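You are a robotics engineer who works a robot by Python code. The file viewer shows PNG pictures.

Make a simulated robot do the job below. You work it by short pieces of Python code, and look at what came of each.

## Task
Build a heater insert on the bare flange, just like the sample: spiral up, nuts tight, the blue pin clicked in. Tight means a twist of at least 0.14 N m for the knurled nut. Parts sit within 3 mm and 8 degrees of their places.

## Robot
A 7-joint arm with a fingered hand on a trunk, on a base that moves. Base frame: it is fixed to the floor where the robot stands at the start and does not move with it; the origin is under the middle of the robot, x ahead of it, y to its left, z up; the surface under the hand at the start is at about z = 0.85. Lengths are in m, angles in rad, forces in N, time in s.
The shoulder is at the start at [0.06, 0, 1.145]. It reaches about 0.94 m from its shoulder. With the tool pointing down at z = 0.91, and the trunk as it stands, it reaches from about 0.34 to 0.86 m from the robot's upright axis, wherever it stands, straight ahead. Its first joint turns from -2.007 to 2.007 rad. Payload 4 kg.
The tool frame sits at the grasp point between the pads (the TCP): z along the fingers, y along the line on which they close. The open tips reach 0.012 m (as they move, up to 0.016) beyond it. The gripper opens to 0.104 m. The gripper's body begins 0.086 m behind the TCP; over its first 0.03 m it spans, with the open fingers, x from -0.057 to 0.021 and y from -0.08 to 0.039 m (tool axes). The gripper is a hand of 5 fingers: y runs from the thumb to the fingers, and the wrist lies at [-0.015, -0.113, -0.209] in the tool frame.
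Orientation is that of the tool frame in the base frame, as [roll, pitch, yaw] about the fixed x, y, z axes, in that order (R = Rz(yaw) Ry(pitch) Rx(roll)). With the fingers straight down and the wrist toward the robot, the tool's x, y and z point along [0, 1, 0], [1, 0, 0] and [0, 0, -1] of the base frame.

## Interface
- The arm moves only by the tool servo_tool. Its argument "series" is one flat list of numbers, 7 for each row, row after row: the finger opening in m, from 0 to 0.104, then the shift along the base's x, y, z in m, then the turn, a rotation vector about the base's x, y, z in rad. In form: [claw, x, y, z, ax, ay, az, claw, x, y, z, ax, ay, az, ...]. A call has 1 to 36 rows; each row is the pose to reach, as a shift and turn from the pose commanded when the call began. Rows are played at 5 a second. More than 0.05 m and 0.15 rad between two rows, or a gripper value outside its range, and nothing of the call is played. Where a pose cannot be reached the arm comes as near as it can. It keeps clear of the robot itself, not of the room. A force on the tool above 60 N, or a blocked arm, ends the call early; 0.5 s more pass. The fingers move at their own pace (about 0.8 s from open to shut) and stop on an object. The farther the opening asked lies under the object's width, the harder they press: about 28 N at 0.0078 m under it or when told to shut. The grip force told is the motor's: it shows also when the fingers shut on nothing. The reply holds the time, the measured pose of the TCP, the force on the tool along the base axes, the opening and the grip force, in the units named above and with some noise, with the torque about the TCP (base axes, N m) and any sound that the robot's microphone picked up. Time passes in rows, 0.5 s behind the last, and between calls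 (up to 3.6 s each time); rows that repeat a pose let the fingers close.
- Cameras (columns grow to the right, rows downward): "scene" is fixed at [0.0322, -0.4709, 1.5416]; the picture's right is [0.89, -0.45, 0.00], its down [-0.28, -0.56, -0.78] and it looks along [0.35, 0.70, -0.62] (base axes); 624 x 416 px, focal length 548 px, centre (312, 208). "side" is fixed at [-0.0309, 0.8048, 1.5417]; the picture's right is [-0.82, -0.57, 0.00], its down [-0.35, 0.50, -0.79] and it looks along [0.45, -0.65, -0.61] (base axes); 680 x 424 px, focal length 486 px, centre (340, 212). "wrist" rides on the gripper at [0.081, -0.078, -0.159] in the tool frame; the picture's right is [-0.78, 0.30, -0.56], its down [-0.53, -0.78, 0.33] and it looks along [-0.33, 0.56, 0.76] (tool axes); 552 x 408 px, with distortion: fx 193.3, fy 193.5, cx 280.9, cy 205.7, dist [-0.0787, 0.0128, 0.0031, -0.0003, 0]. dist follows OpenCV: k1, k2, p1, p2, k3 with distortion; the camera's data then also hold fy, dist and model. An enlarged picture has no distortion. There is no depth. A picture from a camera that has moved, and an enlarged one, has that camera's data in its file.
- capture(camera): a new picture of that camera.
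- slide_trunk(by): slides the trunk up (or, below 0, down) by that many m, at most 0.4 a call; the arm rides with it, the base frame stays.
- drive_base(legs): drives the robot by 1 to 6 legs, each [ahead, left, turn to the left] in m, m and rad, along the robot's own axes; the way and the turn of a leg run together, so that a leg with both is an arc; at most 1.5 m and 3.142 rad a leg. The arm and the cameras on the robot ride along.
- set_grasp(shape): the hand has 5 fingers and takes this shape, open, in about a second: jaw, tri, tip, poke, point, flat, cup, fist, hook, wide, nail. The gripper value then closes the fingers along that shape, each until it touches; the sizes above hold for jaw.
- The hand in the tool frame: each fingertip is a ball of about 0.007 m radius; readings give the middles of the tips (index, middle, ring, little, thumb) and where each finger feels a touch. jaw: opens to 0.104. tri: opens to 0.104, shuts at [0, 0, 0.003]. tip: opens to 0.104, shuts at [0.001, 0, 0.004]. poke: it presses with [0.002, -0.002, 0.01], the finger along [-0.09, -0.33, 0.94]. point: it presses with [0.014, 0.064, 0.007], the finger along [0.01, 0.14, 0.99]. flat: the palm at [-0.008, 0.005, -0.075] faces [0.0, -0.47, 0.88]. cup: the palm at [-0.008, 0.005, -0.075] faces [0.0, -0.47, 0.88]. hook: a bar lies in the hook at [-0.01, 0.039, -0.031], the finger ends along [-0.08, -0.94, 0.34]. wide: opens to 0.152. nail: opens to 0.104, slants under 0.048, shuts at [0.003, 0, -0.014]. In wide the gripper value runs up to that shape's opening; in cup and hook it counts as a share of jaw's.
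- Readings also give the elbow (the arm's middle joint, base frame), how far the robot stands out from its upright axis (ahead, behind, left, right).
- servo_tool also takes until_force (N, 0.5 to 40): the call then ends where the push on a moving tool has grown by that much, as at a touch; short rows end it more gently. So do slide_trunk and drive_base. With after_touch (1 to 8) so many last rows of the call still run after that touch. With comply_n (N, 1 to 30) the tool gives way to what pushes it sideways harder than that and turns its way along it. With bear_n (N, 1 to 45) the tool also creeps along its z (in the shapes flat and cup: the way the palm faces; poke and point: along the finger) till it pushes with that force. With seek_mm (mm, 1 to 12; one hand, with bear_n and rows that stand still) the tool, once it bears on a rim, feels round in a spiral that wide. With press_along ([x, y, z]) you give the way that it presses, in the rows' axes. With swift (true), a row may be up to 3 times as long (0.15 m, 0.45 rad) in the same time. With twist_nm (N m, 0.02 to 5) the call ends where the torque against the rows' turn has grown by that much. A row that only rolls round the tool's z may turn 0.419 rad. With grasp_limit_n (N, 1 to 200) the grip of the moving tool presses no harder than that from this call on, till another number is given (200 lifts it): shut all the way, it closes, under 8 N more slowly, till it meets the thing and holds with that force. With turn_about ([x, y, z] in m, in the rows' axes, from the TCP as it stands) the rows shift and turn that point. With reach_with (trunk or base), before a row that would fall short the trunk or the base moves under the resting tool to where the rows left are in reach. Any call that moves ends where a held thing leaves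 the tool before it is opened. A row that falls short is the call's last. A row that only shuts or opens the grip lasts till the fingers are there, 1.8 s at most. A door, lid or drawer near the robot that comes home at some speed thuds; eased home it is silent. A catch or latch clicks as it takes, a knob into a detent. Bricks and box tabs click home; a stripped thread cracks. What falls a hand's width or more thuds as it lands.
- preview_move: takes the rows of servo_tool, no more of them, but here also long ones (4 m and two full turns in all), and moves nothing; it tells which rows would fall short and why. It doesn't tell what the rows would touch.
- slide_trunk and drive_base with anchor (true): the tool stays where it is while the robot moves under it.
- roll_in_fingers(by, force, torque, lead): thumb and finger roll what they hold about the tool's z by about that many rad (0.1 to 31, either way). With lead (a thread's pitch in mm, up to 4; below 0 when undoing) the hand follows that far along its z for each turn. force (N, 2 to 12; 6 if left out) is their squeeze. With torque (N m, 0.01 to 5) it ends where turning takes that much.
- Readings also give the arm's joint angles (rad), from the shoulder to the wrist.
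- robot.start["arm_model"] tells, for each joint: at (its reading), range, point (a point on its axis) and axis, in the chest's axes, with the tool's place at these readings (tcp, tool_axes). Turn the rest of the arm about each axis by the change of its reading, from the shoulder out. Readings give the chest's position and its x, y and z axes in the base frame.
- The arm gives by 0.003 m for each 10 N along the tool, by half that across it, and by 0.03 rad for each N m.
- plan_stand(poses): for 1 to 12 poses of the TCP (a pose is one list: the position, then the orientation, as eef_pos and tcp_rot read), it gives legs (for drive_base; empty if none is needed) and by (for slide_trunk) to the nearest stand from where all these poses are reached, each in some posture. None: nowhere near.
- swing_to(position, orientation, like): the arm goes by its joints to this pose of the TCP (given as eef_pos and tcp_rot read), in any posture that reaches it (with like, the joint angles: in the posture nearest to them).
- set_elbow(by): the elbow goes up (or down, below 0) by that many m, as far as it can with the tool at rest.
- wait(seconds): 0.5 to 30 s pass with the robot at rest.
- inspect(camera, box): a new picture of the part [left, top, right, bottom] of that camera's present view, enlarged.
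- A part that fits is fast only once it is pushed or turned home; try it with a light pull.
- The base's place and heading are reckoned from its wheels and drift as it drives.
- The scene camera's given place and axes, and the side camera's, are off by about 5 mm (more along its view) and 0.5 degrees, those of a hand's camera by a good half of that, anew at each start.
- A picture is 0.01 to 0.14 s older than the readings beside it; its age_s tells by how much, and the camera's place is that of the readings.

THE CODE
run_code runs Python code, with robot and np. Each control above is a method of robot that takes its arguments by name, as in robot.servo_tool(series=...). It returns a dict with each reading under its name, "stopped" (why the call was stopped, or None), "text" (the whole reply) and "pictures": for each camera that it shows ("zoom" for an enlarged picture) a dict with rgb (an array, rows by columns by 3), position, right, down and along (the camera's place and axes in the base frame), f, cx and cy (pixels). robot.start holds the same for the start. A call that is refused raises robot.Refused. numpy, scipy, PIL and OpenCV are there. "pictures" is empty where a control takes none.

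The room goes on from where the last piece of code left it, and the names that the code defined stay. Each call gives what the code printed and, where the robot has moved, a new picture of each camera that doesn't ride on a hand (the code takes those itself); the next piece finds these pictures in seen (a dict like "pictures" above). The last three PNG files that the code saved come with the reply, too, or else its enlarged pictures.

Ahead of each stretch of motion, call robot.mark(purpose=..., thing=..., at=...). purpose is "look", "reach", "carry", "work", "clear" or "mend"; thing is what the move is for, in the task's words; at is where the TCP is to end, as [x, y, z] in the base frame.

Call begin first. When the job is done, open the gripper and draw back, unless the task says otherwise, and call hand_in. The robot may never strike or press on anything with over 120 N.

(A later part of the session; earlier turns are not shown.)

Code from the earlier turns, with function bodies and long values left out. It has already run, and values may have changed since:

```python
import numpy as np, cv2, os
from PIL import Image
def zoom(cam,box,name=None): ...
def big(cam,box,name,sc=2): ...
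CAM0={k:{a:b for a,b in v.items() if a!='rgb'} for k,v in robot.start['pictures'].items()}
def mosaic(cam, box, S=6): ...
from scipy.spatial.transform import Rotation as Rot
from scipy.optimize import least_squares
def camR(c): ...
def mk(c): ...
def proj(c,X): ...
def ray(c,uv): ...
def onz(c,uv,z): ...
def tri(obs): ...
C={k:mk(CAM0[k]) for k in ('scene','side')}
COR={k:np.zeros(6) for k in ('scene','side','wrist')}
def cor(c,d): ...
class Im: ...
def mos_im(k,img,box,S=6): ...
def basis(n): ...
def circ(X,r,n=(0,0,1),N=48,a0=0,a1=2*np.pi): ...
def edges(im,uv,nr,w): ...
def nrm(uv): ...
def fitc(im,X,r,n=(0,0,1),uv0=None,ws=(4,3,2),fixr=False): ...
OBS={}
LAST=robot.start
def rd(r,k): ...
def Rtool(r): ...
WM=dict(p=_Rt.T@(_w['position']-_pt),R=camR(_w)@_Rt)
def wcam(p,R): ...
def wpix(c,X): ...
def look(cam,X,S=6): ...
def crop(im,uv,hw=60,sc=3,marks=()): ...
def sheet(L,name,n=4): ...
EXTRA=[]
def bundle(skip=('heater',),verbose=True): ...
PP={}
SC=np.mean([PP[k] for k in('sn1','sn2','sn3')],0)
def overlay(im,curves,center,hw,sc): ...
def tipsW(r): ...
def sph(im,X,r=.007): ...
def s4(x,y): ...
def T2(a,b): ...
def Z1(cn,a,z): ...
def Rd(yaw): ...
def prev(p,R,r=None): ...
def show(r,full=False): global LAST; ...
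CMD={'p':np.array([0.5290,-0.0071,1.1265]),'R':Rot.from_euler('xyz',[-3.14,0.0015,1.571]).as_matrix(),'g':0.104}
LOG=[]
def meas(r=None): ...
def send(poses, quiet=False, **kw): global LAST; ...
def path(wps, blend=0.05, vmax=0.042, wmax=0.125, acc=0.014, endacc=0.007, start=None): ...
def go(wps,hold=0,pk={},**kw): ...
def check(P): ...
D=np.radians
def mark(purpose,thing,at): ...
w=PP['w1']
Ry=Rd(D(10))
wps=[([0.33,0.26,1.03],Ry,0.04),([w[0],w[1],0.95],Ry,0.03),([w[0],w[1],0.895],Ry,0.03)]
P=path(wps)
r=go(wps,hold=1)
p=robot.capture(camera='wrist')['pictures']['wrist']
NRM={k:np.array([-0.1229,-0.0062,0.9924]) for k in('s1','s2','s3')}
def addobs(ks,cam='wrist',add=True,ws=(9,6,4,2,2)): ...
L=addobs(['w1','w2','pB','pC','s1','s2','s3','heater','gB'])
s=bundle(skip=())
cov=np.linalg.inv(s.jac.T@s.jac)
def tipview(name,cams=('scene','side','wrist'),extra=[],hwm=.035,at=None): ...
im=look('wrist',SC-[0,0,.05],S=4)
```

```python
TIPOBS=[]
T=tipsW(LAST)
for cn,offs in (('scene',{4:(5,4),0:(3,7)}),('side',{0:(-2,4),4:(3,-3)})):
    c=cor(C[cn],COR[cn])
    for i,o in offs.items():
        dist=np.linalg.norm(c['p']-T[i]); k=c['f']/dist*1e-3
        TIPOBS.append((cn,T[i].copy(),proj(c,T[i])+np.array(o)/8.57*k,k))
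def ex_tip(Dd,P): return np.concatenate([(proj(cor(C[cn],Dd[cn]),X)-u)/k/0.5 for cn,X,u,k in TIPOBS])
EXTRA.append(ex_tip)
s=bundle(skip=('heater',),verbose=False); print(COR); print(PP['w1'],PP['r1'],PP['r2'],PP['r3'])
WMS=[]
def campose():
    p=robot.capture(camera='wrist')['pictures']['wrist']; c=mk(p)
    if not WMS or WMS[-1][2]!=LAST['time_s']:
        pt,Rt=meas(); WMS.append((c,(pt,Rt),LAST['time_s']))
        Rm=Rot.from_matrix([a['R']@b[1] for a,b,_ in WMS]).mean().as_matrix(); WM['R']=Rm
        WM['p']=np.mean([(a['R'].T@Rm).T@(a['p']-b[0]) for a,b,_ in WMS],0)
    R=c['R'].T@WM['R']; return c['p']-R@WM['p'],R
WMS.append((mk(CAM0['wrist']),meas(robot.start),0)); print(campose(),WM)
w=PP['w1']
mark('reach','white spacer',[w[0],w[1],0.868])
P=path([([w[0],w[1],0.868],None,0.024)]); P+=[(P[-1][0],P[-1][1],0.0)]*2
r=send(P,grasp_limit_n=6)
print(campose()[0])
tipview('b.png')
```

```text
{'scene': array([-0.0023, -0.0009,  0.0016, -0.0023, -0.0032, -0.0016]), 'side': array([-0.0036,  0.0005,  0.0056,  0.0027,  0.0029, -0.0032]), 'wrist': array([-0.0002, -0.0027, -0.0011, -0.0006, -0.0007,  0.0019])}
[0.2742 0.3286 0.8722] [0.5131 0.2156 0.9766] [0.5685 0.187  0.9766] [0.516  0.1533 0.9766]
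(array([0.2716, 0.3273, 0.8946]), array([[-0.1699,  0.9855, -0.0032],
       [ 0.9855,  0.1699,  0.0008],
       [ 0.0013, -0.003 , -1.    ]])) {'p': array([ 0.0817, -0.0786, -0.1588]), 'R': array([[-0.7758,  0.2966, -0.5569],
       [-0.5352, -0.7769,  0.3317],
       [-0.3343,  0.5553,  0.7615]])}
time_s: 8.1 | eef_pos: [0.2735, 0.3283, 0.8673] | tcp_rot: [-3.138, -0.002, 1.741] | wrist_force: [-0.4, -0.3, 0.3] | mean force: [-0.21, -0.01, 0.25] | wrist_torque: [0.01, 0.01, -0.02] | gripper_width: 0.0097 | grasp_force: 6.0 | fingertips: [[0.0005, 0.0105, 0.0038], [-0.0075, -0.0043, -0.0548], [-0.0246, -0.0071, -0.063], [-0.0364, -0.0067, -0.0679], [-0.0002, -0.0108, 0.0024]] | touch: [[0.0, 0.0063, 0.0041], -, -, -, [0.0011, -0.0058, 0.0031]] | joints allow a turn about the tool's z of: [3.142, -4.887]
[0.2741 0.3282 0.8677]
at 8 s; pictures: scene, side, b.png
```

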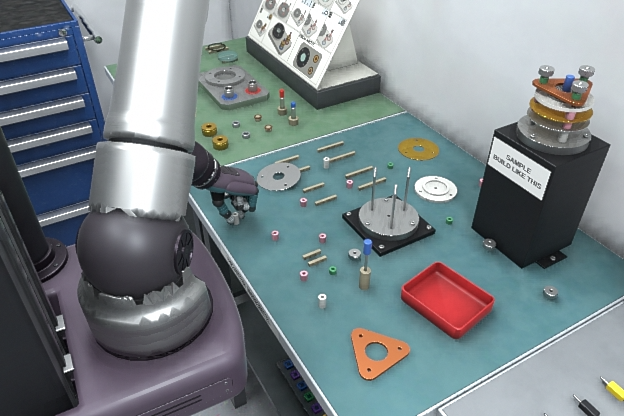

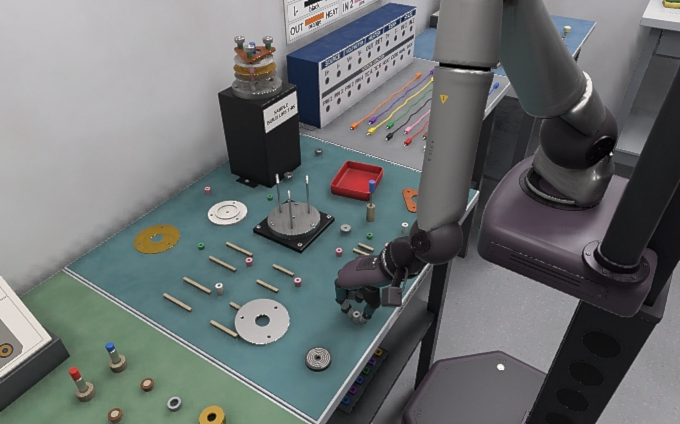

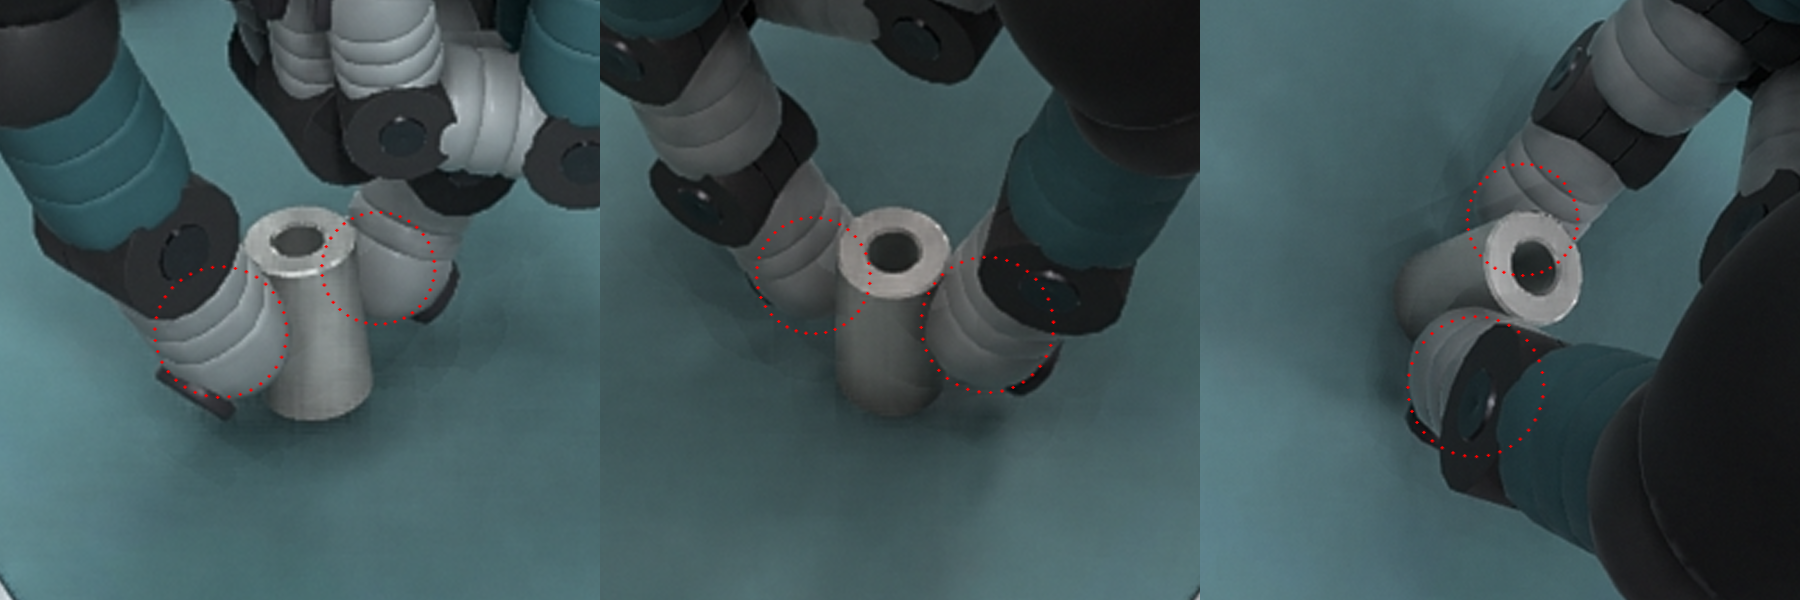

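```python
r1=PP['r1']; p0=CMD['p']
mark('carry','white spacer',[r1[0],r1[1],0.962])
r=go([([p0[0],p0[1],0.93],None,0),([r1[0]-.06,r1[1]+.03,1.02],Rd(0),0),([r1[0],r1[1],1.02],Rd(0),0),([r1[0],r1[1],0.9985],Rd(0),0)],hold=1,pk=dict(blend=[.04,.04,.015]))
print(campose())
def occl(im,X,extra=()):
    # True where a finger hides point X
    pt,Rt=meas(); t=rd(LAST,'fingertips'); S=[]
    for i,segs in ((4,[((0,0,0),.0078),((0,-.012,-.014),.0105),((0,-.022,-.045),.011)]),(0,[((0,0,0),.0068),((0,.010,-.013),.009),((0,.02,-.033),.009)])):
        for (a,ra),(b,rb) in zip(segs[:-1],segs[1:]):
            for s_ in np.linspace(0,1,6): S.append((pt+Rt@(t[i]+np.array(a)*(1-s_)+np.array(b)*s_),ra*(1-s_)+rb*s_))
    S+=list(extra)
    d=im.c['p']-X; d/=np.linalg.norm(d,axis=1)[:,None]; m=np.zeros(len(X),bool)
    for c,rr in S:
        v=c-X; al=(v*d).sum(1); m|=(al>-.002)&(np.linalg.norm(v-al[:,None]*d,axis=1)<rr)
    return m
def axis_of(x): 
    n=np.array([x[3],x[4],1.]); return n/np.linalg.norm(n)
def cyl_model(ro,ri,h,rtop=None):
    def f(x,im):
        X=x[:3]; n=axis_of(x); a,b,_=basis(n); v=im.c['p']-X; v-=n*(v@n); v/=np.linalg.norm(v); s_=np.cross(n,v)
        Pn=[];Tn=[]
        for r_,N in ((rtop or ro,40),(ri,28)):
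            t=np.linspace(0,2*np.pi,N,endpoint=False); Pn.append(X+r_*(np.outer(np.cos(t),a)+np.outer(np.sin(t),b))); Tn.append(-np.outer(np.sin(t),a)+np.outer(np.cos(t),b))
        hs=np.linspace(.001,h-.001,max(4,int(h/.001)))
        for sg in(1,-1): Pn.append(X+sg*ro*s_-np.outer(hs,n)); Tn.append(np.tile(n,(len(hs),1)))
        t=np.linspace(-1.4,1.4,22); Pn.append(X-(h-.0002)*n+ro*(np.outer(np.cos(t),v)+np.outer(np.sin(t),s_))); Tn.append(-np.outer(np.sin(t),v)+np.outer(np.cos(t),s_))
        return np.vstack(Pn),np.vstack(Tn)
    return f
def fitmodel(model,x,ims,steps,wmm=(1.6,1.1,.7,.5,.4,.4),prior=None,occ=occl,gmin=5):
    x=np.array(x,float); steps=np.array(steps,float)
    for w_ in wmm:
        A=[];B=[];W=[]
        for im in ims:
            c=im.c; X,Tg=model(x,im); uv=proj(c,X); t=proj(c,X+Tg*1e-4)-uv; t/=np.linalg.norm(t,axis=1)[:,None]; nr=np.c_[t[:,1],-t[:,0]]
            k=c['f']/((X.mean(0)-c['p'])@c['R'][2])*1e-3
            d,g=edges(im,uv,nr,max(w_*k,1.75))
            J=np.stack([((proj(c,model(x+np.eye(len(x))[j]*steps[j],im)[0])-uv)*nr).sum(1) for j in range(len(x))],1)
            vis=(~occ(im,X))&(uv[:,0]>5)&(uv[:,1]>5)&(uv[:,0]<im.rgb.shape[1]-5)&(uv[:,1]<im.rgb.shape[0]-5)&(g>gmin*.4)
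            A.append(J/k);B.append(d/k);W.append(vis*np.minimum(g/(gmin*2),1))
        A=np.vstack(A);B=np.concatenate(B);W0_=np.concatenate(W); wt=W0_.copy()
        for it in range(8):
            H=(A*wt[:,None]).T@(A*wt[:,None])+np.eye(len(x))*(0.02 if prior is None else prior); dx=np.linalg.solve(H,(A*wt[:,None]).T@(B*wt)); e=B-A@dx; wt=W0_/(1+(e/max(w_*.35,.15))**2)**(.5 if it<3 else .8)
        x+=dx*steps
    return x,dict(med=round(float(np.median(abs(e[W0_>.3]))),3),n=int((wt>.3).sum()),sd=np.round(np.sqrt(np.diag(np.linalg.inv(H)))*.25*steps*1000,2))
def views(X,cams=('scene','side','wrist'),S=6): return [i for i in (look(c,X,S) for c in cams) if i is not None]
def draw(model,x,ims,name,X,hwm=.025,extra=[],px=300):
    L=[]
    for im in ims:
        hw=im.c['f']*hwm/np.linalg.norm(im.c['p']-X); Q=model(x,im)[0]; Q=Q[~occl(im,Q)]
        L.append(overlay(im,[Q]+extra,X,hw,px/hw))
    sheet(L,name,3)
pt,Rt=campose(); top=pt+[0,0,.0045]
ims=views(top-[0,0,.012]); mdl=cyl_model(.0065,.00295,.022)
x,info=fitmodel(mdl,np.r_[top,0,0],ims,[1e-3]*3+[.05]*2); print(x,info)
bot=x[:3]-axis_of(x)*.022; print('bottom-rod',(bot-r1)*1000,'tilt',np.degrees(x[3:]),'in tool',Rt.T@(x[:3]-pt)*1000)
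draw(mdl,x,ims,'a.png',top-[0,0,.012],extra=[circ(r1,.00146,N=10)])
```

```text
time_s: 11.2 | eef_pos: [0.5123, 0.2144, 0.9972] | tcp_rot: [3.139, -0.001, 1.57] | wrist_force: [-0.3, -0.1, -0.6] | wrist_torque: [-0.02, 0.01, -0.02] | gripper_width: 0.0103 | grasp_force: 5.7 | fingertips: [[0.0008, 0.012, 0.0039], [-0.0084, -0.0014, -0.059], [-0.0249, -0.0042, -0.066], [-0.0369, -0.0059, -0.0697], [0.0002, -0.0115, 0.0027]] | touch: [[0.0002, 0.0064, 0.0042], -, -, -, [0.0007, -0.0044, 0.0036]] | joints allow a turn about the tool's z of: [2.967, -4.014]
(array([0.5145, 0.2138, 0.9976]), array([[ 0.0028,  1.    ,  0.0039],
       [ 1.    , -0.0028,  0.0021],
       [ 0.0021,  0.0039, -1.    ]]))
[0.5155 0.2154 1.0016 0.0533 0.0166] {'med': 0.159, 'n': 210, 'sd': array([0.05, 0.05, 0.05, 5.16, 4.95])}
bottom-rod [ 1.1865 -0.519   3.0915] tilt [3.0512 0.9487] in tool [ 1.6039  0.9386 -4.0329]
at 11 s; pictures: scene, side, a.png
```

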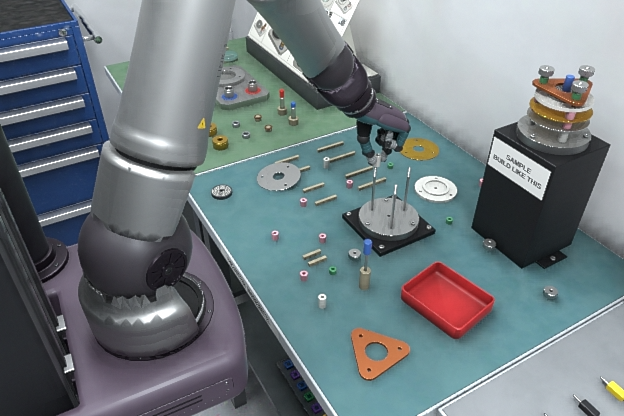

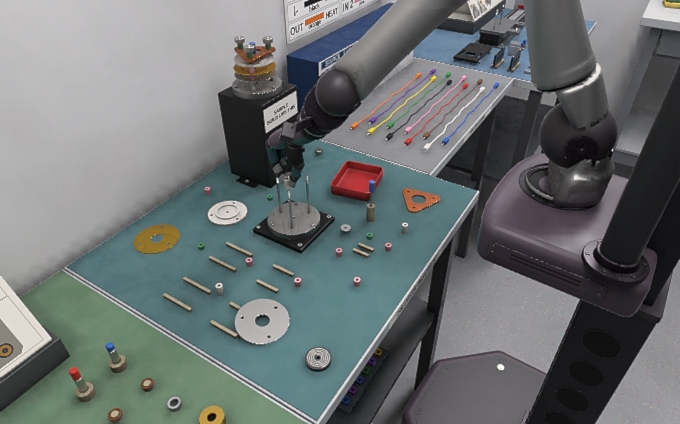

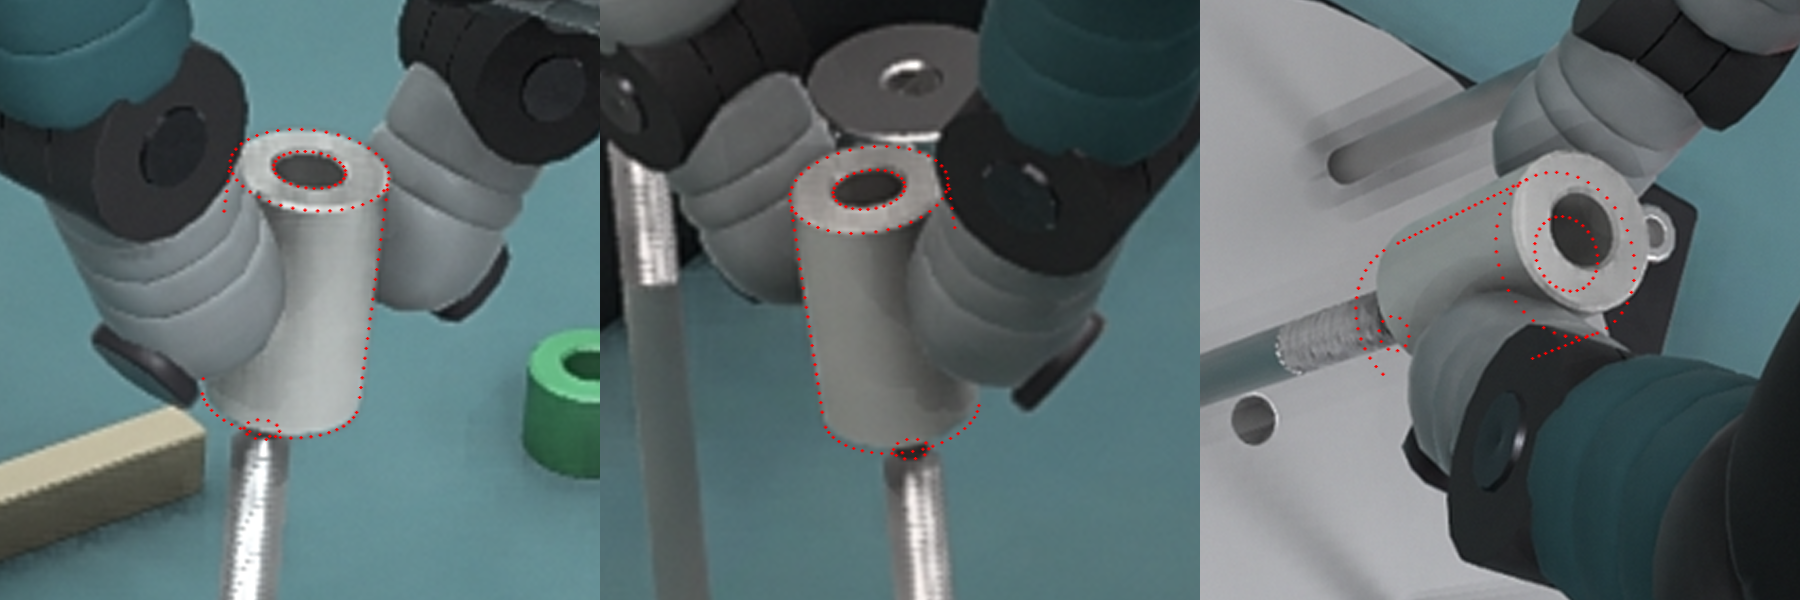

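```python
print([i.c0['p'] for i in ims], ims[2].c0['R'])
for i in range(3):
    q=robot.capture(camera='wrist'); p=q['pictures']['wrist']; print(q['text'][:300].replace('\n',' | ')); print(p['position'],p['right'],p['along'],p['age_s'])
print(LAST['text'])
print(WMS[-1][0]['p'])
ims=views(top-[0,0,.012])
x,info=fitmodel(mdl,x,ims[:2],[1e-3]*3+[.05]*2); print(x,info)
draw(mdl,x,ims,'a.png',top-[0,0,.012],extra=[circ(r1,.00146,N=10),circ(PP['f0'],.003,N=12)])
L=addobs(['f0','r2','pC','gB','c0','c1','c2','c3','go1','go2','go3','w2','pB','pF','s3'],add=False); sheet(L,'b.png',5)
```

```text
[array([ 0.0322, -0.4709,  1.5416]), array([-0.0309,  0.8048,  1.5417]), array([0.4365, 0.2951, 1.1565])] [[ 0.2919 -0.7778  0.5567]
 [-0.7768 -0.5323 -0.3364]
 [ 0.558  -0.3342 -0.7596]]
taken
[0.4365 0.2951 1.1565] [ 0.2919 -0.7777  0.5567] [ 0.5579 -0.3342 -0.7596] 0.045
taken
[0.4365 0.2951 1.1565] [ 0.2919 -0.7777  0.5567] [ 0.5579 -0.3342 -0.7596] 0.045
taken
[0.4365 0.2951 1.1565] [ 0.2919 -0.7777  0.5567] [ 0.5579 -0.3342 -0.7596] 0.045
time_s: 11.2
eef_pos: [0.5123, 0.2144, 0.9972]
tcp_rot: [3.139, -0.001, 1.57]
wrist_force: [-0.3, -0.1, -0.6]
wrist_torque: [-0.02, 0.01, -0.02]
gripper_width: 0.0103
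grasp_force: 5.7
shape: tip
fingertips: [[0.0008, 0.012, 0.0039], [-0.0084, -0.0014, -0.059], [-0.0249, -0.0042, -0.066], [-0.0369, -0.0059, -0.0697], [0.0002, -0.0115, 0.0027]]
touch: [[0.0002, 0.0064, 0.0042], -, -, -, [0.0007, -0.0044, 0.0036]]
joint angles: [-0.361, 0.454, 0.201, 1.939, -1.197, 0.421, 1.564]
elbow: [0.2028, 0.0562, 1.4581]
joints allow a turn about the tool's z of: [2.967, -4.014]
trunk travel left (down, up): [-0.725, 0.265]
robot x, y, heading: [0.0024, 0.0024, -0.002]
stands out: [0.556, 0.276, 0.276, 0.276]
chest position: [0.0028, 0.001, 1.145]
chest axes: [[1.0, 0.0, -0.0013], [0.0, 1.0, -0.0012], [0.0013, 0.0012, 1.0]]
[0.4365 0.2951 1.1565]
[0.5155 0.2154 1.0016 0.0523 0.0148] {'med': 0.151, 'n': 183, 'sd': array([0.06, 0.06, 0.05, 5.51, 5.57])}
f0 [ 5.4 -8.8] 2.99 0.13 ok
r2 [14.2 12.9] 1.24 0.5 BAD
pC [ 9.6 -8.9] 2.99 0.18 ok
gB [ 8.  -5.8] 2.98 0.16 ok
c0 [ 5.8 -5.3] 3.24 0.16 ok
c1 [ 5.7 -5.1] 3.03 0.13 ok
c2 [ 5.9 -6.2] 3.04 0.13 ok
c3 [ 4.9 -5.4] 3.02 0.15 ok
go1 [ 7.  -3.9] 3.03 0.2 ok
go2 [ 7.6 -4.9] 3.03 0.17 ok
go3 [ 6.5 -4.3] 3.06 0.16 ok
w2 [13.9 -8.4] 2.95 0.17 ok
pB [ 13.6 -15.2] 2.91 0.14 ok
pF [ 5.  -4.2] 2.95 0.17 ok
s3 [ 20.5 -16.9] 3.17 0.17 ok
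at 11 s; pictures: a.png, b.png
```

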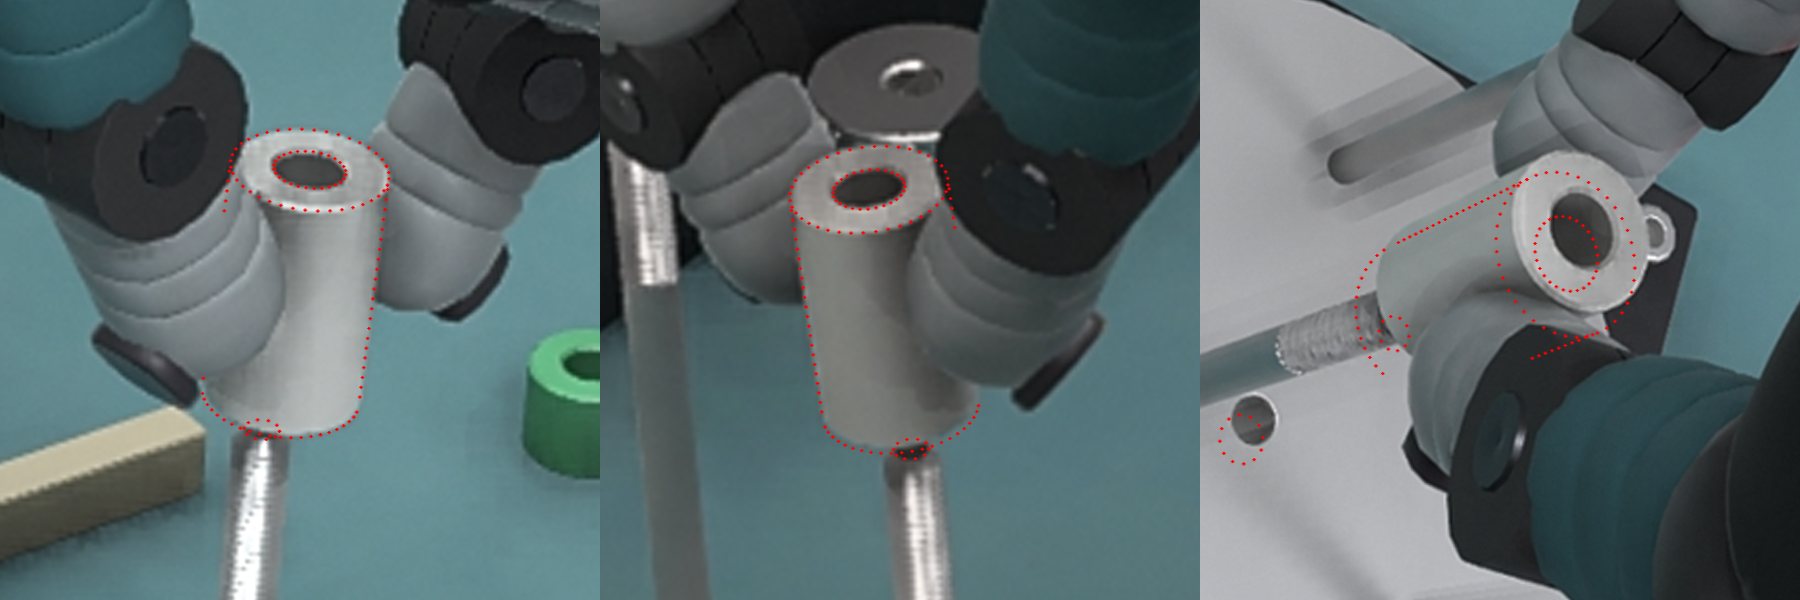

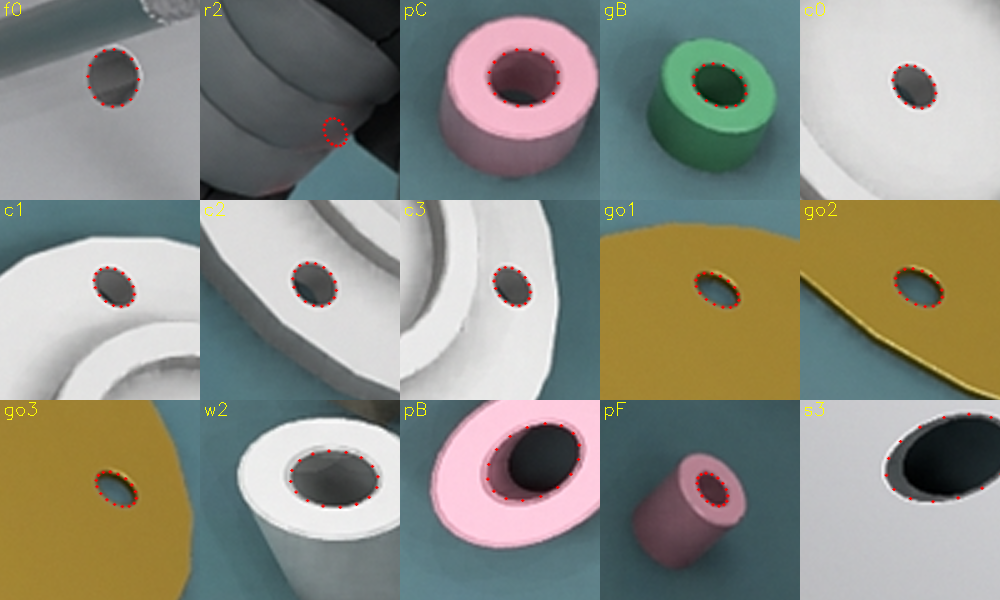

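```python
def findring(im,X,r0,n=(0,0,1),sr=24):
    u0=proj(im.c,X); uv=proj(im.c,circ(X,r0,n,N=32)); nr=nrm(uv)
    offs=np.array([(a,b) for a in range(-sr,sr+1) for b in range(-sr,sr+1)],float)
    g=np.linalg.norm(im.samp(uv[None]+offs[:,None]+nr*1.2)-im.samp(uv[None]+offs[:,None]-nr*1.2),axis=-1)
    o=offs[np.sqrt(g).mean(1).argmax()]
    u,rr,e=fitc(im,X,r0,n,uv0=u0+o,ws=(2.5,2,2)); return u,(abs(rr-r0)<.0003 and e<.3)
def pnp(ks,verbose=True):
    O=[]
    for k in ks:
        im=look('wrist',PP[k])
        if im is None or not im.inside(PP[k],25): continue
        u,ok=findring(im,PP[k],.00146 if k[0]=='r' else .003,NRM.get(k,(0,0,1)))
        if ok: O.append((k,im,u))
    f=lambda d: np.r_[np.concatenate([(proj(cor(im.c0,COR['wrist']+d),PP[k])-u)/.3 for k,im,u in O]),d[:3]/.002,d[3:]/.005]
    s=least_squares(f,np.zeros(6),loss='soft_l1',x_scale=1e-3)
    if verbose: print('pnp',s.x[:3]*1000,np.degrees(s.x[3:]),{k:round(float(np.linalg.norm(proj(cor(im.c0,COR['wrist']+s.x),PP[k])-u)),1) for k,im,u in O})
    return s.x,O
d,O=pnp(['f0','pC','gB','c0','c1','c2','c3','go1','go2','go3','w2','pB','pF','s3','s2'])
c=cor(O[0][1].c0,COR['wrist']+d); c1=cor(O[0][1].c0,COR['wrist']); print(c['p']-c1['p'])
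# tool pose implied
wm=cor(dict(p=WM['p'],R=WM['R']),COR['wrist']); R=c['R'].T@wm['R']; print('implied tcp',c['p']-R@wm['p'],Rot.from_matrix(R@CMD['R'].T).as_rotvec(),'cmd',CMD['p'])
ims[2].c0=cor(ims[2].c0,d)
x,info=fitmodel(mdl,x,ims,[1e-3]*3+[.05]*2); print(x,info)
draw(mdl,x,ims,'a.png',top-[0,0,.012],extra=[circ(r1,.00146,N=10),circ(PP['f0'],.003,N=12)])
for c_,(pt_,Rt_),t_ in WMS: print(t_,Rt_.T@(c_['p']-pt_),Rot.from_matrix(c_['R']@Rt_@WM['R'].T).as_rotvec())
```

```text
pnp [-0.8914  1.3461 -1.6389] [0.0953 0.0913 0.1576] {'f0': 0.3, 'pC': 0.3, 'gB': 0.1, 'c0': 0.3, 'c1': 0.1, 'c2': 0.1, 'c3': 0.1, 'go1': 0.5, 'go2': 0.1, 'go3': 0.1, 'w2': 0.2, 'pB': 0.3, 'pF': 0.2, 's3': 0.8, 's2': 0.7}
[-0.0022  0.0005  0.0003]
implied tcp [0.512  0.2143 0.9977] [ 0.0013 -0.0008 -0.0011] cmd [0.5131 0.2156 0.9985]
[0.5154 0.2153 1.0017 0.0518 0.0275] {'med': 0.118, 'n': 293, 'sd': array([0.04, 0.04, 0.05, 4.49, 4.02])}
0 [ 0.0816 -0.0783 -0.1593] [ 0.0011  0.0011 -0.0004]
5.3 [ 0.0818 -0.0788 -0.1584] [ 0.0001 -0.0003  0.0008]
8.1 [ 0.0814 -0.0781 -0.1592] [-0.001  -0.0004  0.0022]
11.2 [ 0.0808 -0.0755 -0.1594] [-0.0002 -0.0005 -0.0026]
at 11 s; pictures: a.png
```

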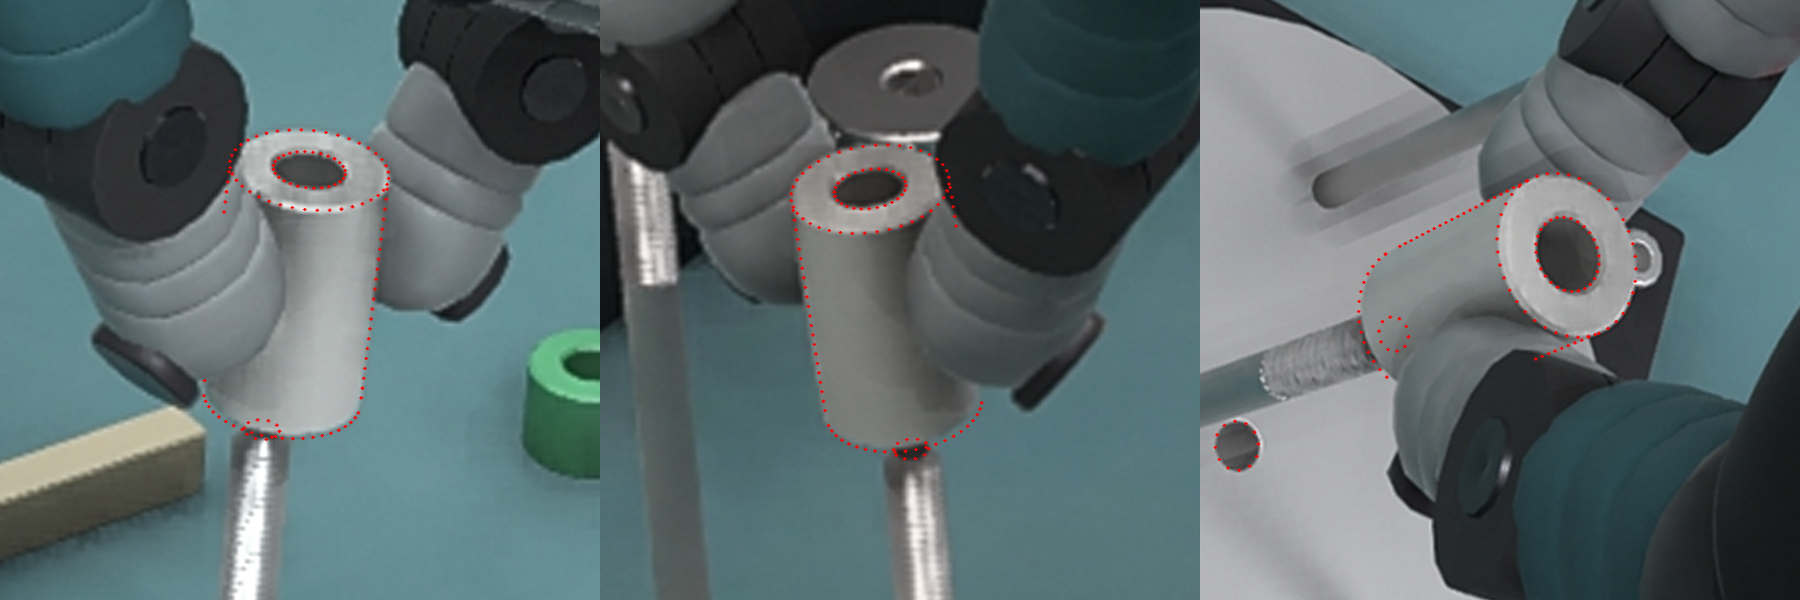

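```python
T=tipsW(LAST); L=[]
for im in ims:
    hw=im.c['f']*.03/np.linalg.norm(im.c['p']-top)
    L.append(overlay(im,[sph(im,T[0],.0065),sph(im,T[4],.0075)],top-[0,0,.01],hw,300/hw))
sheet(L,'a.png',3)
for cn in ('scene','side'):
    p=robot.capture(camera=cn)['pictures'][cn]; print(p['age_s'])
```

```text
0.049
0.112
at 11 s; pictures: a.png
```

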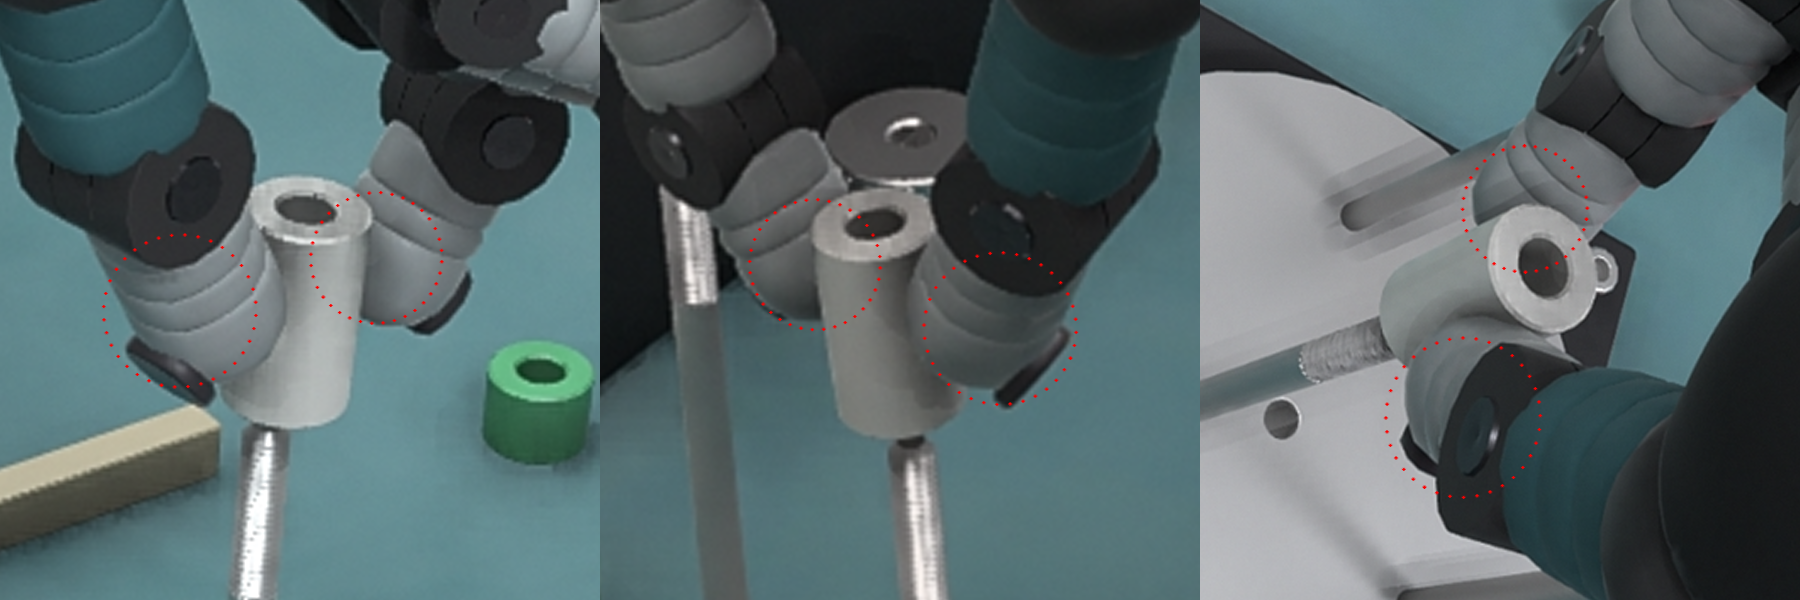

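```python
r=show(robot.wait(seconds=0.5),True)
WMS.pop(); print(campose())
ims=views(top-[0,0,.012])
x,info=fitmodel(mdl,x,ims[:2],[1e-3]*3+[.05]*2); print(x,info)
d,O=pnp(['f0','pC','gB','c0','go1','w2','pB','pF','s2'])
T=tipsW(LAST); L=[]
for im in ims:
    hw=im.c['f']*.03/np.linalg.norm(im.c['p']-top)
    L.append(overlay(im,[sph(im,T[0],.0065),sph(im,T[4],.0075),mdl(x,im)[0]],top-[0,0,.01],hw,300/hw))
sheet(L,'a.png',3)
```

```text
time_s: 11.7
eef_pos: [0.5121, 0.2146, 0.9972]
tcp_rot: [3.139, -0.001, 1.57]
wrist_force: [0.1, -0.1, -0.8]
mean force: [-0.11, -0.21, -0.07]
wrist_torque: [0.06, 0.0, 0.01]
gripper_width: 0.0114
grasp_force: 6.0
shape: tip
fingertips: [[0.0005, 0.0109, 0.0037], [-0.0084, -0.0014, -0.059], [-0.0249, -0.0042, -0.066], [-0.0369, -0.0059, -0.0697], [0.0002, -0.0115, 0.0027]]
touch: [[0.0, 0.0076, 0.0023], -, -, -, [0.0011, -0.0058, 0.0033]]
joint angles: [-0.363, 0.454, 0.201, 1.939, -1.197, 0.421, 1.564]
elbow: [0.2028, 0.0562, 1.4581]
trunk travel left (down, up): [-0.725, 0.265]
robot x, y, heading: [0.0024, 0.0024, -0.002]
stands out: [0.556, 0.276, 0.276, 0.276]
chest position: [0.0027, 0.001, 1.145]
chest axes: [[1.0, 0.0, -0.0012], [0.0, 1.0, -0.0012], [0.0012, 0.0012, 1.0]]
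(array([0.5143, 0.2141, 0.9975]), array([[ 0.0029,  1.    ,  0.0039],
       [ 1.    , -0.0029,  0.0024],
       [ 0.0024,  0.0039, -1.    ]]))
[0.515  0.2155 1.0015 0.0416 0.0222] {'med': 0.139, 'n': 174, 'sd': array([0.06, 0.06, 0.05, 5.26, 5.44])}
pnp [-0.9166  1.5036 -1.6201] [0.0776 0.0775 0.1388] {'f0': 0.2, 'pC': 0.2, 'gB': 0.1, 'c0': 0.2, 'go1': 0.2, 'w2': 0.3, 'pB': 0.3, 'pF': 0.2, 's2': 0.5}
at 12 s; pictures: scene, side, a.png
```

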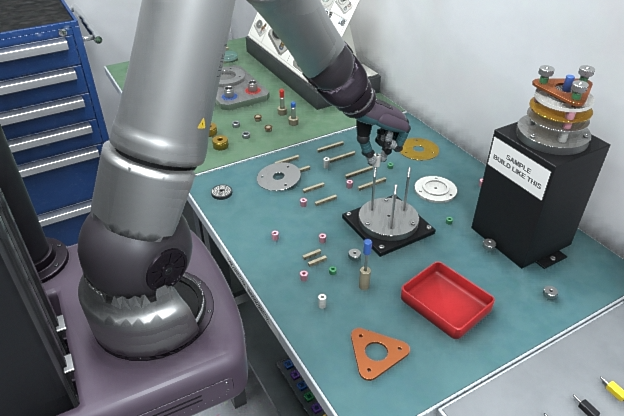

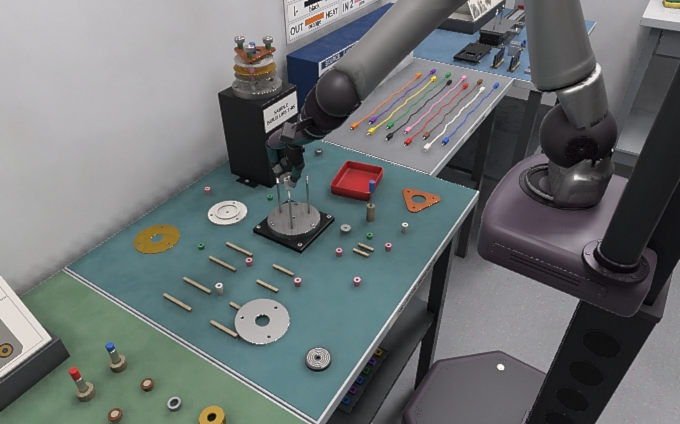

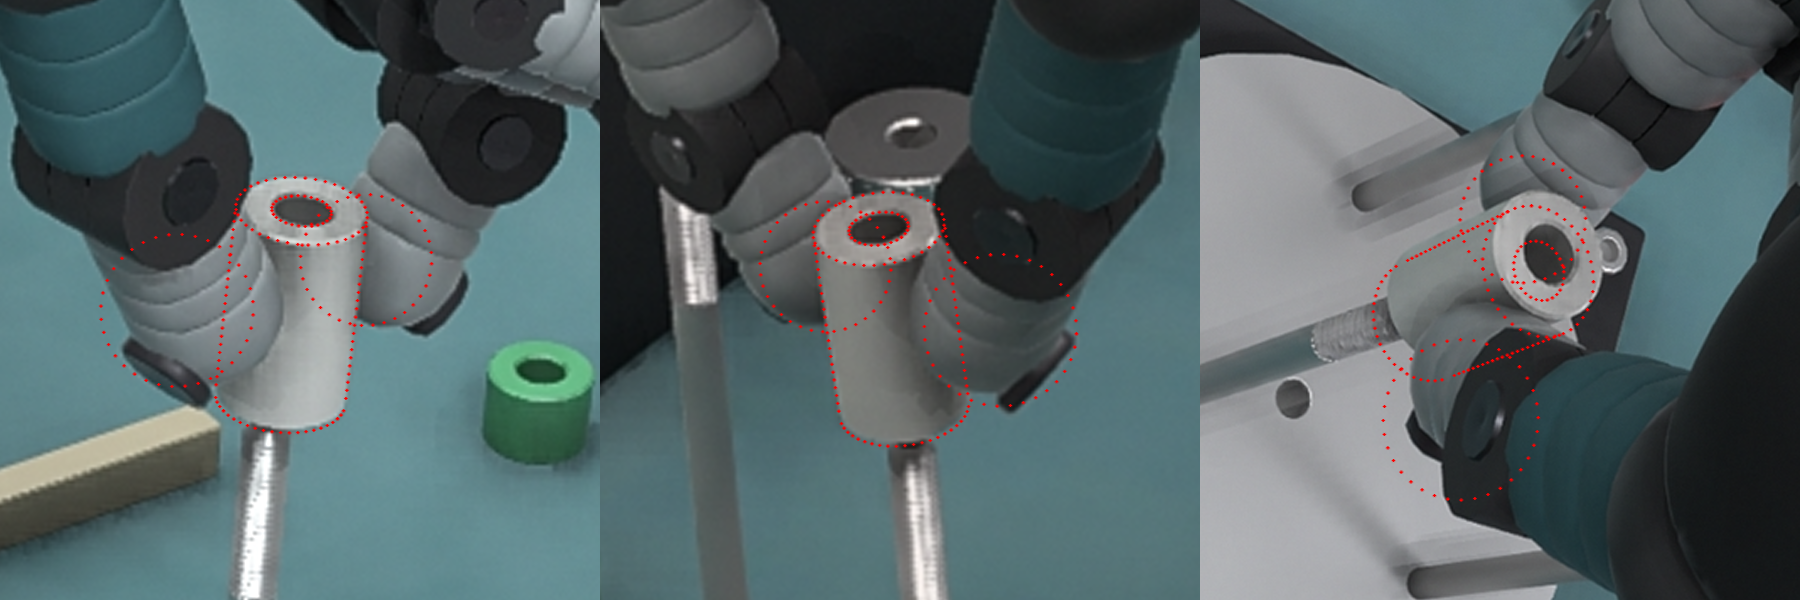

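```python
def align(bot,n,target,tcp=None):
    # commanded pose that puts the held part's point bot at target with axis n upright
    rv=np.cross(n,[0,0,1.]); Rr=Rot.from_rotvec(rv).as_matrix(); tcp=meas()[0] if tcp is None else tcp
    return CMD['p']+(target-bot)+(Rr-np.eye(3))@(tcp-bot),Rr@CMD['R']
n=axis_of(x); bot=x[:3]-n*.022
pa,Ra=align(bot,n,r1+[0,0,.002]); print(pa,CMD['p'])
P=[(pa,Ra,0)]*2+[(pa-[0,0,dz],Ra,0) for dz in np.r_[.002,.005,.009,np.arange(.014,.0391,.005)]]
r=send(P,until_force=3); print(r['stopped'])
tipview('a.png',hwm=.045)
```

```text
[0.5114 0.2157 0.9975] [0.5131 0.2156 0.9985]
time_s: 14.4 | eef_pos: [0.5122, 0.2157, 0.9572] | tcp_rot: [3.101, -0.021, 1.569] | wrist_force: [0.6, 0.5, 0.6] | wrist_torque: [-0.01, -0.01, -0.04] | gripper_width: 0.0121 | grasp_force: 6.3 | fingertips: [[0.0013, 0.0104, 0.0032], [-0.0084, -0.0014, -0.059], [-0.0249, -0.0042, -0.066], [-0.0369, -0.0059, -0.0697], [0.0002, -0.0115, 0.0027]] | touch: [[0.0002, 0.0072, 0.0032], -, -, -, [0.0011, -0.0057, 0.0031]] | joints allow a turn about the tool's z of: [2.967, -6.283]
None
at 14 s; pictures: scene, side, a.png
```

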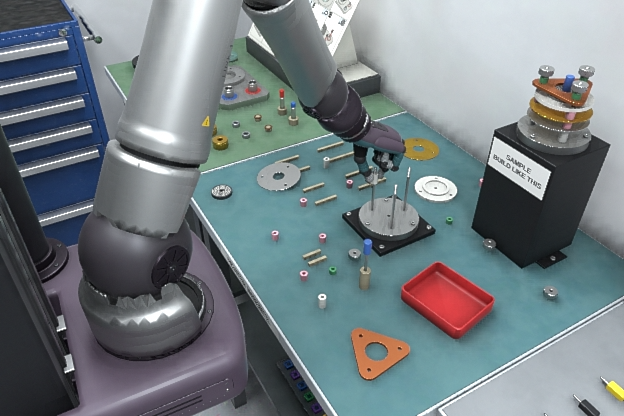

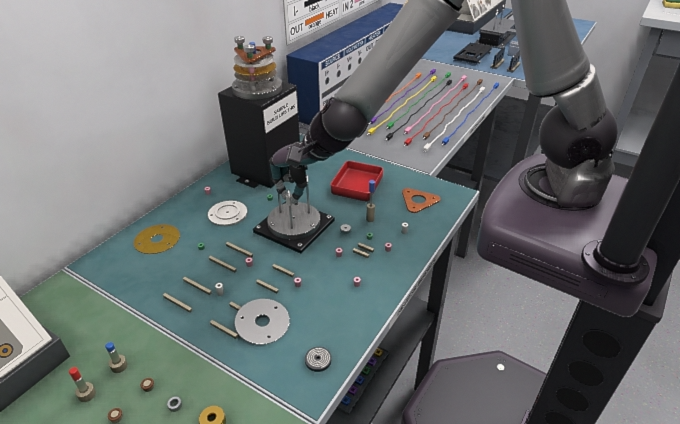

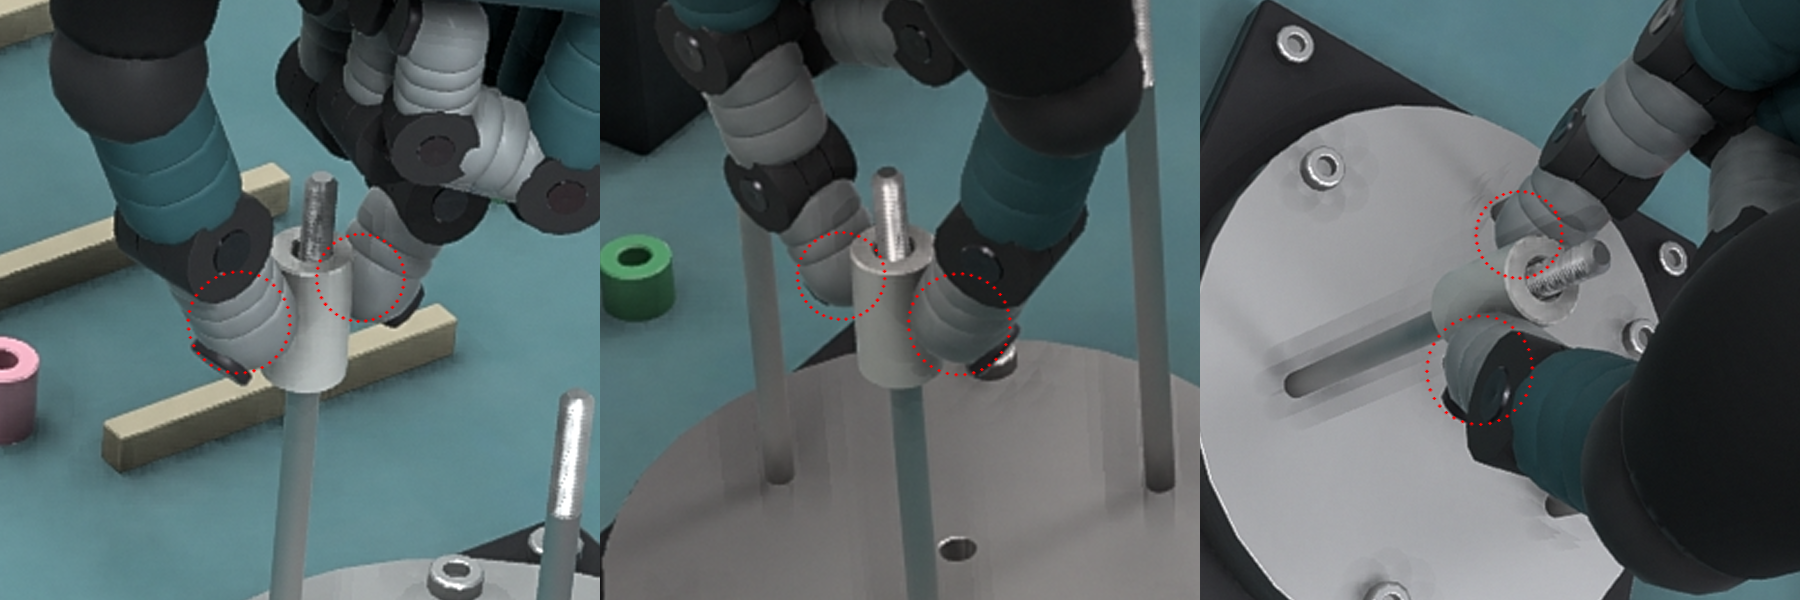

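```python
WMS[:]=WMS[:3]
WMF=dict(R=Rot.from_matrix([a['R']@b[1] for a,b,_ in WMS]).mean().as_matrix()); WMF['p']=np.mean([(a['R'].T@WMF['R']).T@(a['p']-b[0]) for a,b,_ in WMS],0); WM.update(WMF); print(WM)
def campose():
    c=mk(robot.capture(camera='wrist')['pictures']['wrist']); R=c['R'].T@WM['R']; return c['p']-R@WM['p'],R
def diag(ks):
    pt,Rt=meas(); pc,Rc=campose()
    print('cmd',CMD['p'],'read-cmd',(pt-CMD['p'])*1000,Rot.from_matrix(Rt@CMD['R'].T).as_rotvec()*1000)
    print('cam-cmd',(pc-CMD['p'])*1000,Rot.from_matrix(Rc@CMD['R'].T).as_rotvec()*1000)
    d,O=pnp(ks); c=cor(O[0][1].c0,COR['wrist']+d); wm=cor(dict(p=WM['p'],R=WM['R']),COR['wrist']); R=c['R'].T@wm['R']
    print('pnp-cmd',(c['p']-R@wm['p']-CMD['p'])*1000,Rot.from_matrix(R@CMD['R'].T).as_rotvec()*1000)
    return d,c
d,c=diag(['f0','pC','gB','c0','go1','w2','pB','pF','s2','r1'])
ims=views(r1-[0,0,.025]); ims[2].c0=cor(ims[2].c0,d)
x,info=fitmodel(mdl,np.r_[r1[:2],.9615,0,0],ims,[1e-3]*3+[.05]*2); print(x,info)
print(LAST['text'])
raw=robot.capture(camera='wrist')['pictures']['wrist']['rgb']; Image.fromarray(raw).resize((1104,816)).save('c.png')
```

```text
{'p': array([ 0.0816, -0.0784, -0.1589]), 'R': array([[-0.7753,  0.297 , -0.5573],
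       [-0.5359, -0.7764,  0.3317],
       [-0.3342,  0.5558,  0.7611]])}
cmd [0.5114 0.2157 0.9585] read-cmd [ 0.7848  0.0145 -1.2652] [-1.135   0.9679 -2.2355]
cam-cmd [ 0.1859 -1.3543  0.7308] [-0.6019 -0.5388 -3.1856]
pnp [-0.7729 -0.044  -0.2566] [0.1259 0.0308 0.1351] {'pC': 0.3, 'gB': 0.4, 'c0': 0.2, 'go1': 0.2, 'w2': 0.1, 'pB': 0.2, 'pF': 0.2, 'r1': 0.2}
pnp-cmd [-0.5213 -0.8279  0.4069] [-2.176   2.2264 -2.4444]
[ 0.5123  0.2163  0.9635 -0.0351  0.0185] {'med': 0.106, 'n': 273, 'sd': array([0.04, 0.04, 0.04, 4.  , 3.62])}
time_s: 14.4
eef_pos: [0.5122, 0.2157, 0.9572]
tcp_rot: [3.101, -0.021, 1.569]
wrist_force: [0.6, 0.5, 0.6]
wrist_torque: [-0.01, -0.01, -0.04]
gripper_width: 0.0121
grasp_force: 6.3
shape: tip
fingertips: [[0.0013, 0.0104, 0.0032], [-0.0084, -0.0014, -0.059], [-0.0249, -0.0042, -0.066], [-0.0369, -0.0059, -0.0697], [0.0002, -0.0115, 0.0027]]
touch: [[0.0002, 0.0072, 0.0032], -, -, -, [0.0011, -0.0057, 0.0031]]
joint angles: [-0.452, 0.532, 0.099, 1.988, -1.592, 0.358, 2.005]
elbow: [0.2206, 0.0784, 1.4452]
joints allow a turn about the tool's z of: [2.967, -6.283]
trunk travel left (down, up): [-0.725, 0.265]
robot x, y, heading: [0.0024, 0.0024, -0.002]
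stands out: [0.551, 0.276, 0.276, 0.276]
chest position: [0.0028, 0.001, 1.1447]
chest axes: [[1.0, 0.0, -0.0013], [0.0, 1.0, -0.0013], [0.0013, 0.0013, 1.0]]
at 14 s; pictures: c.png
```

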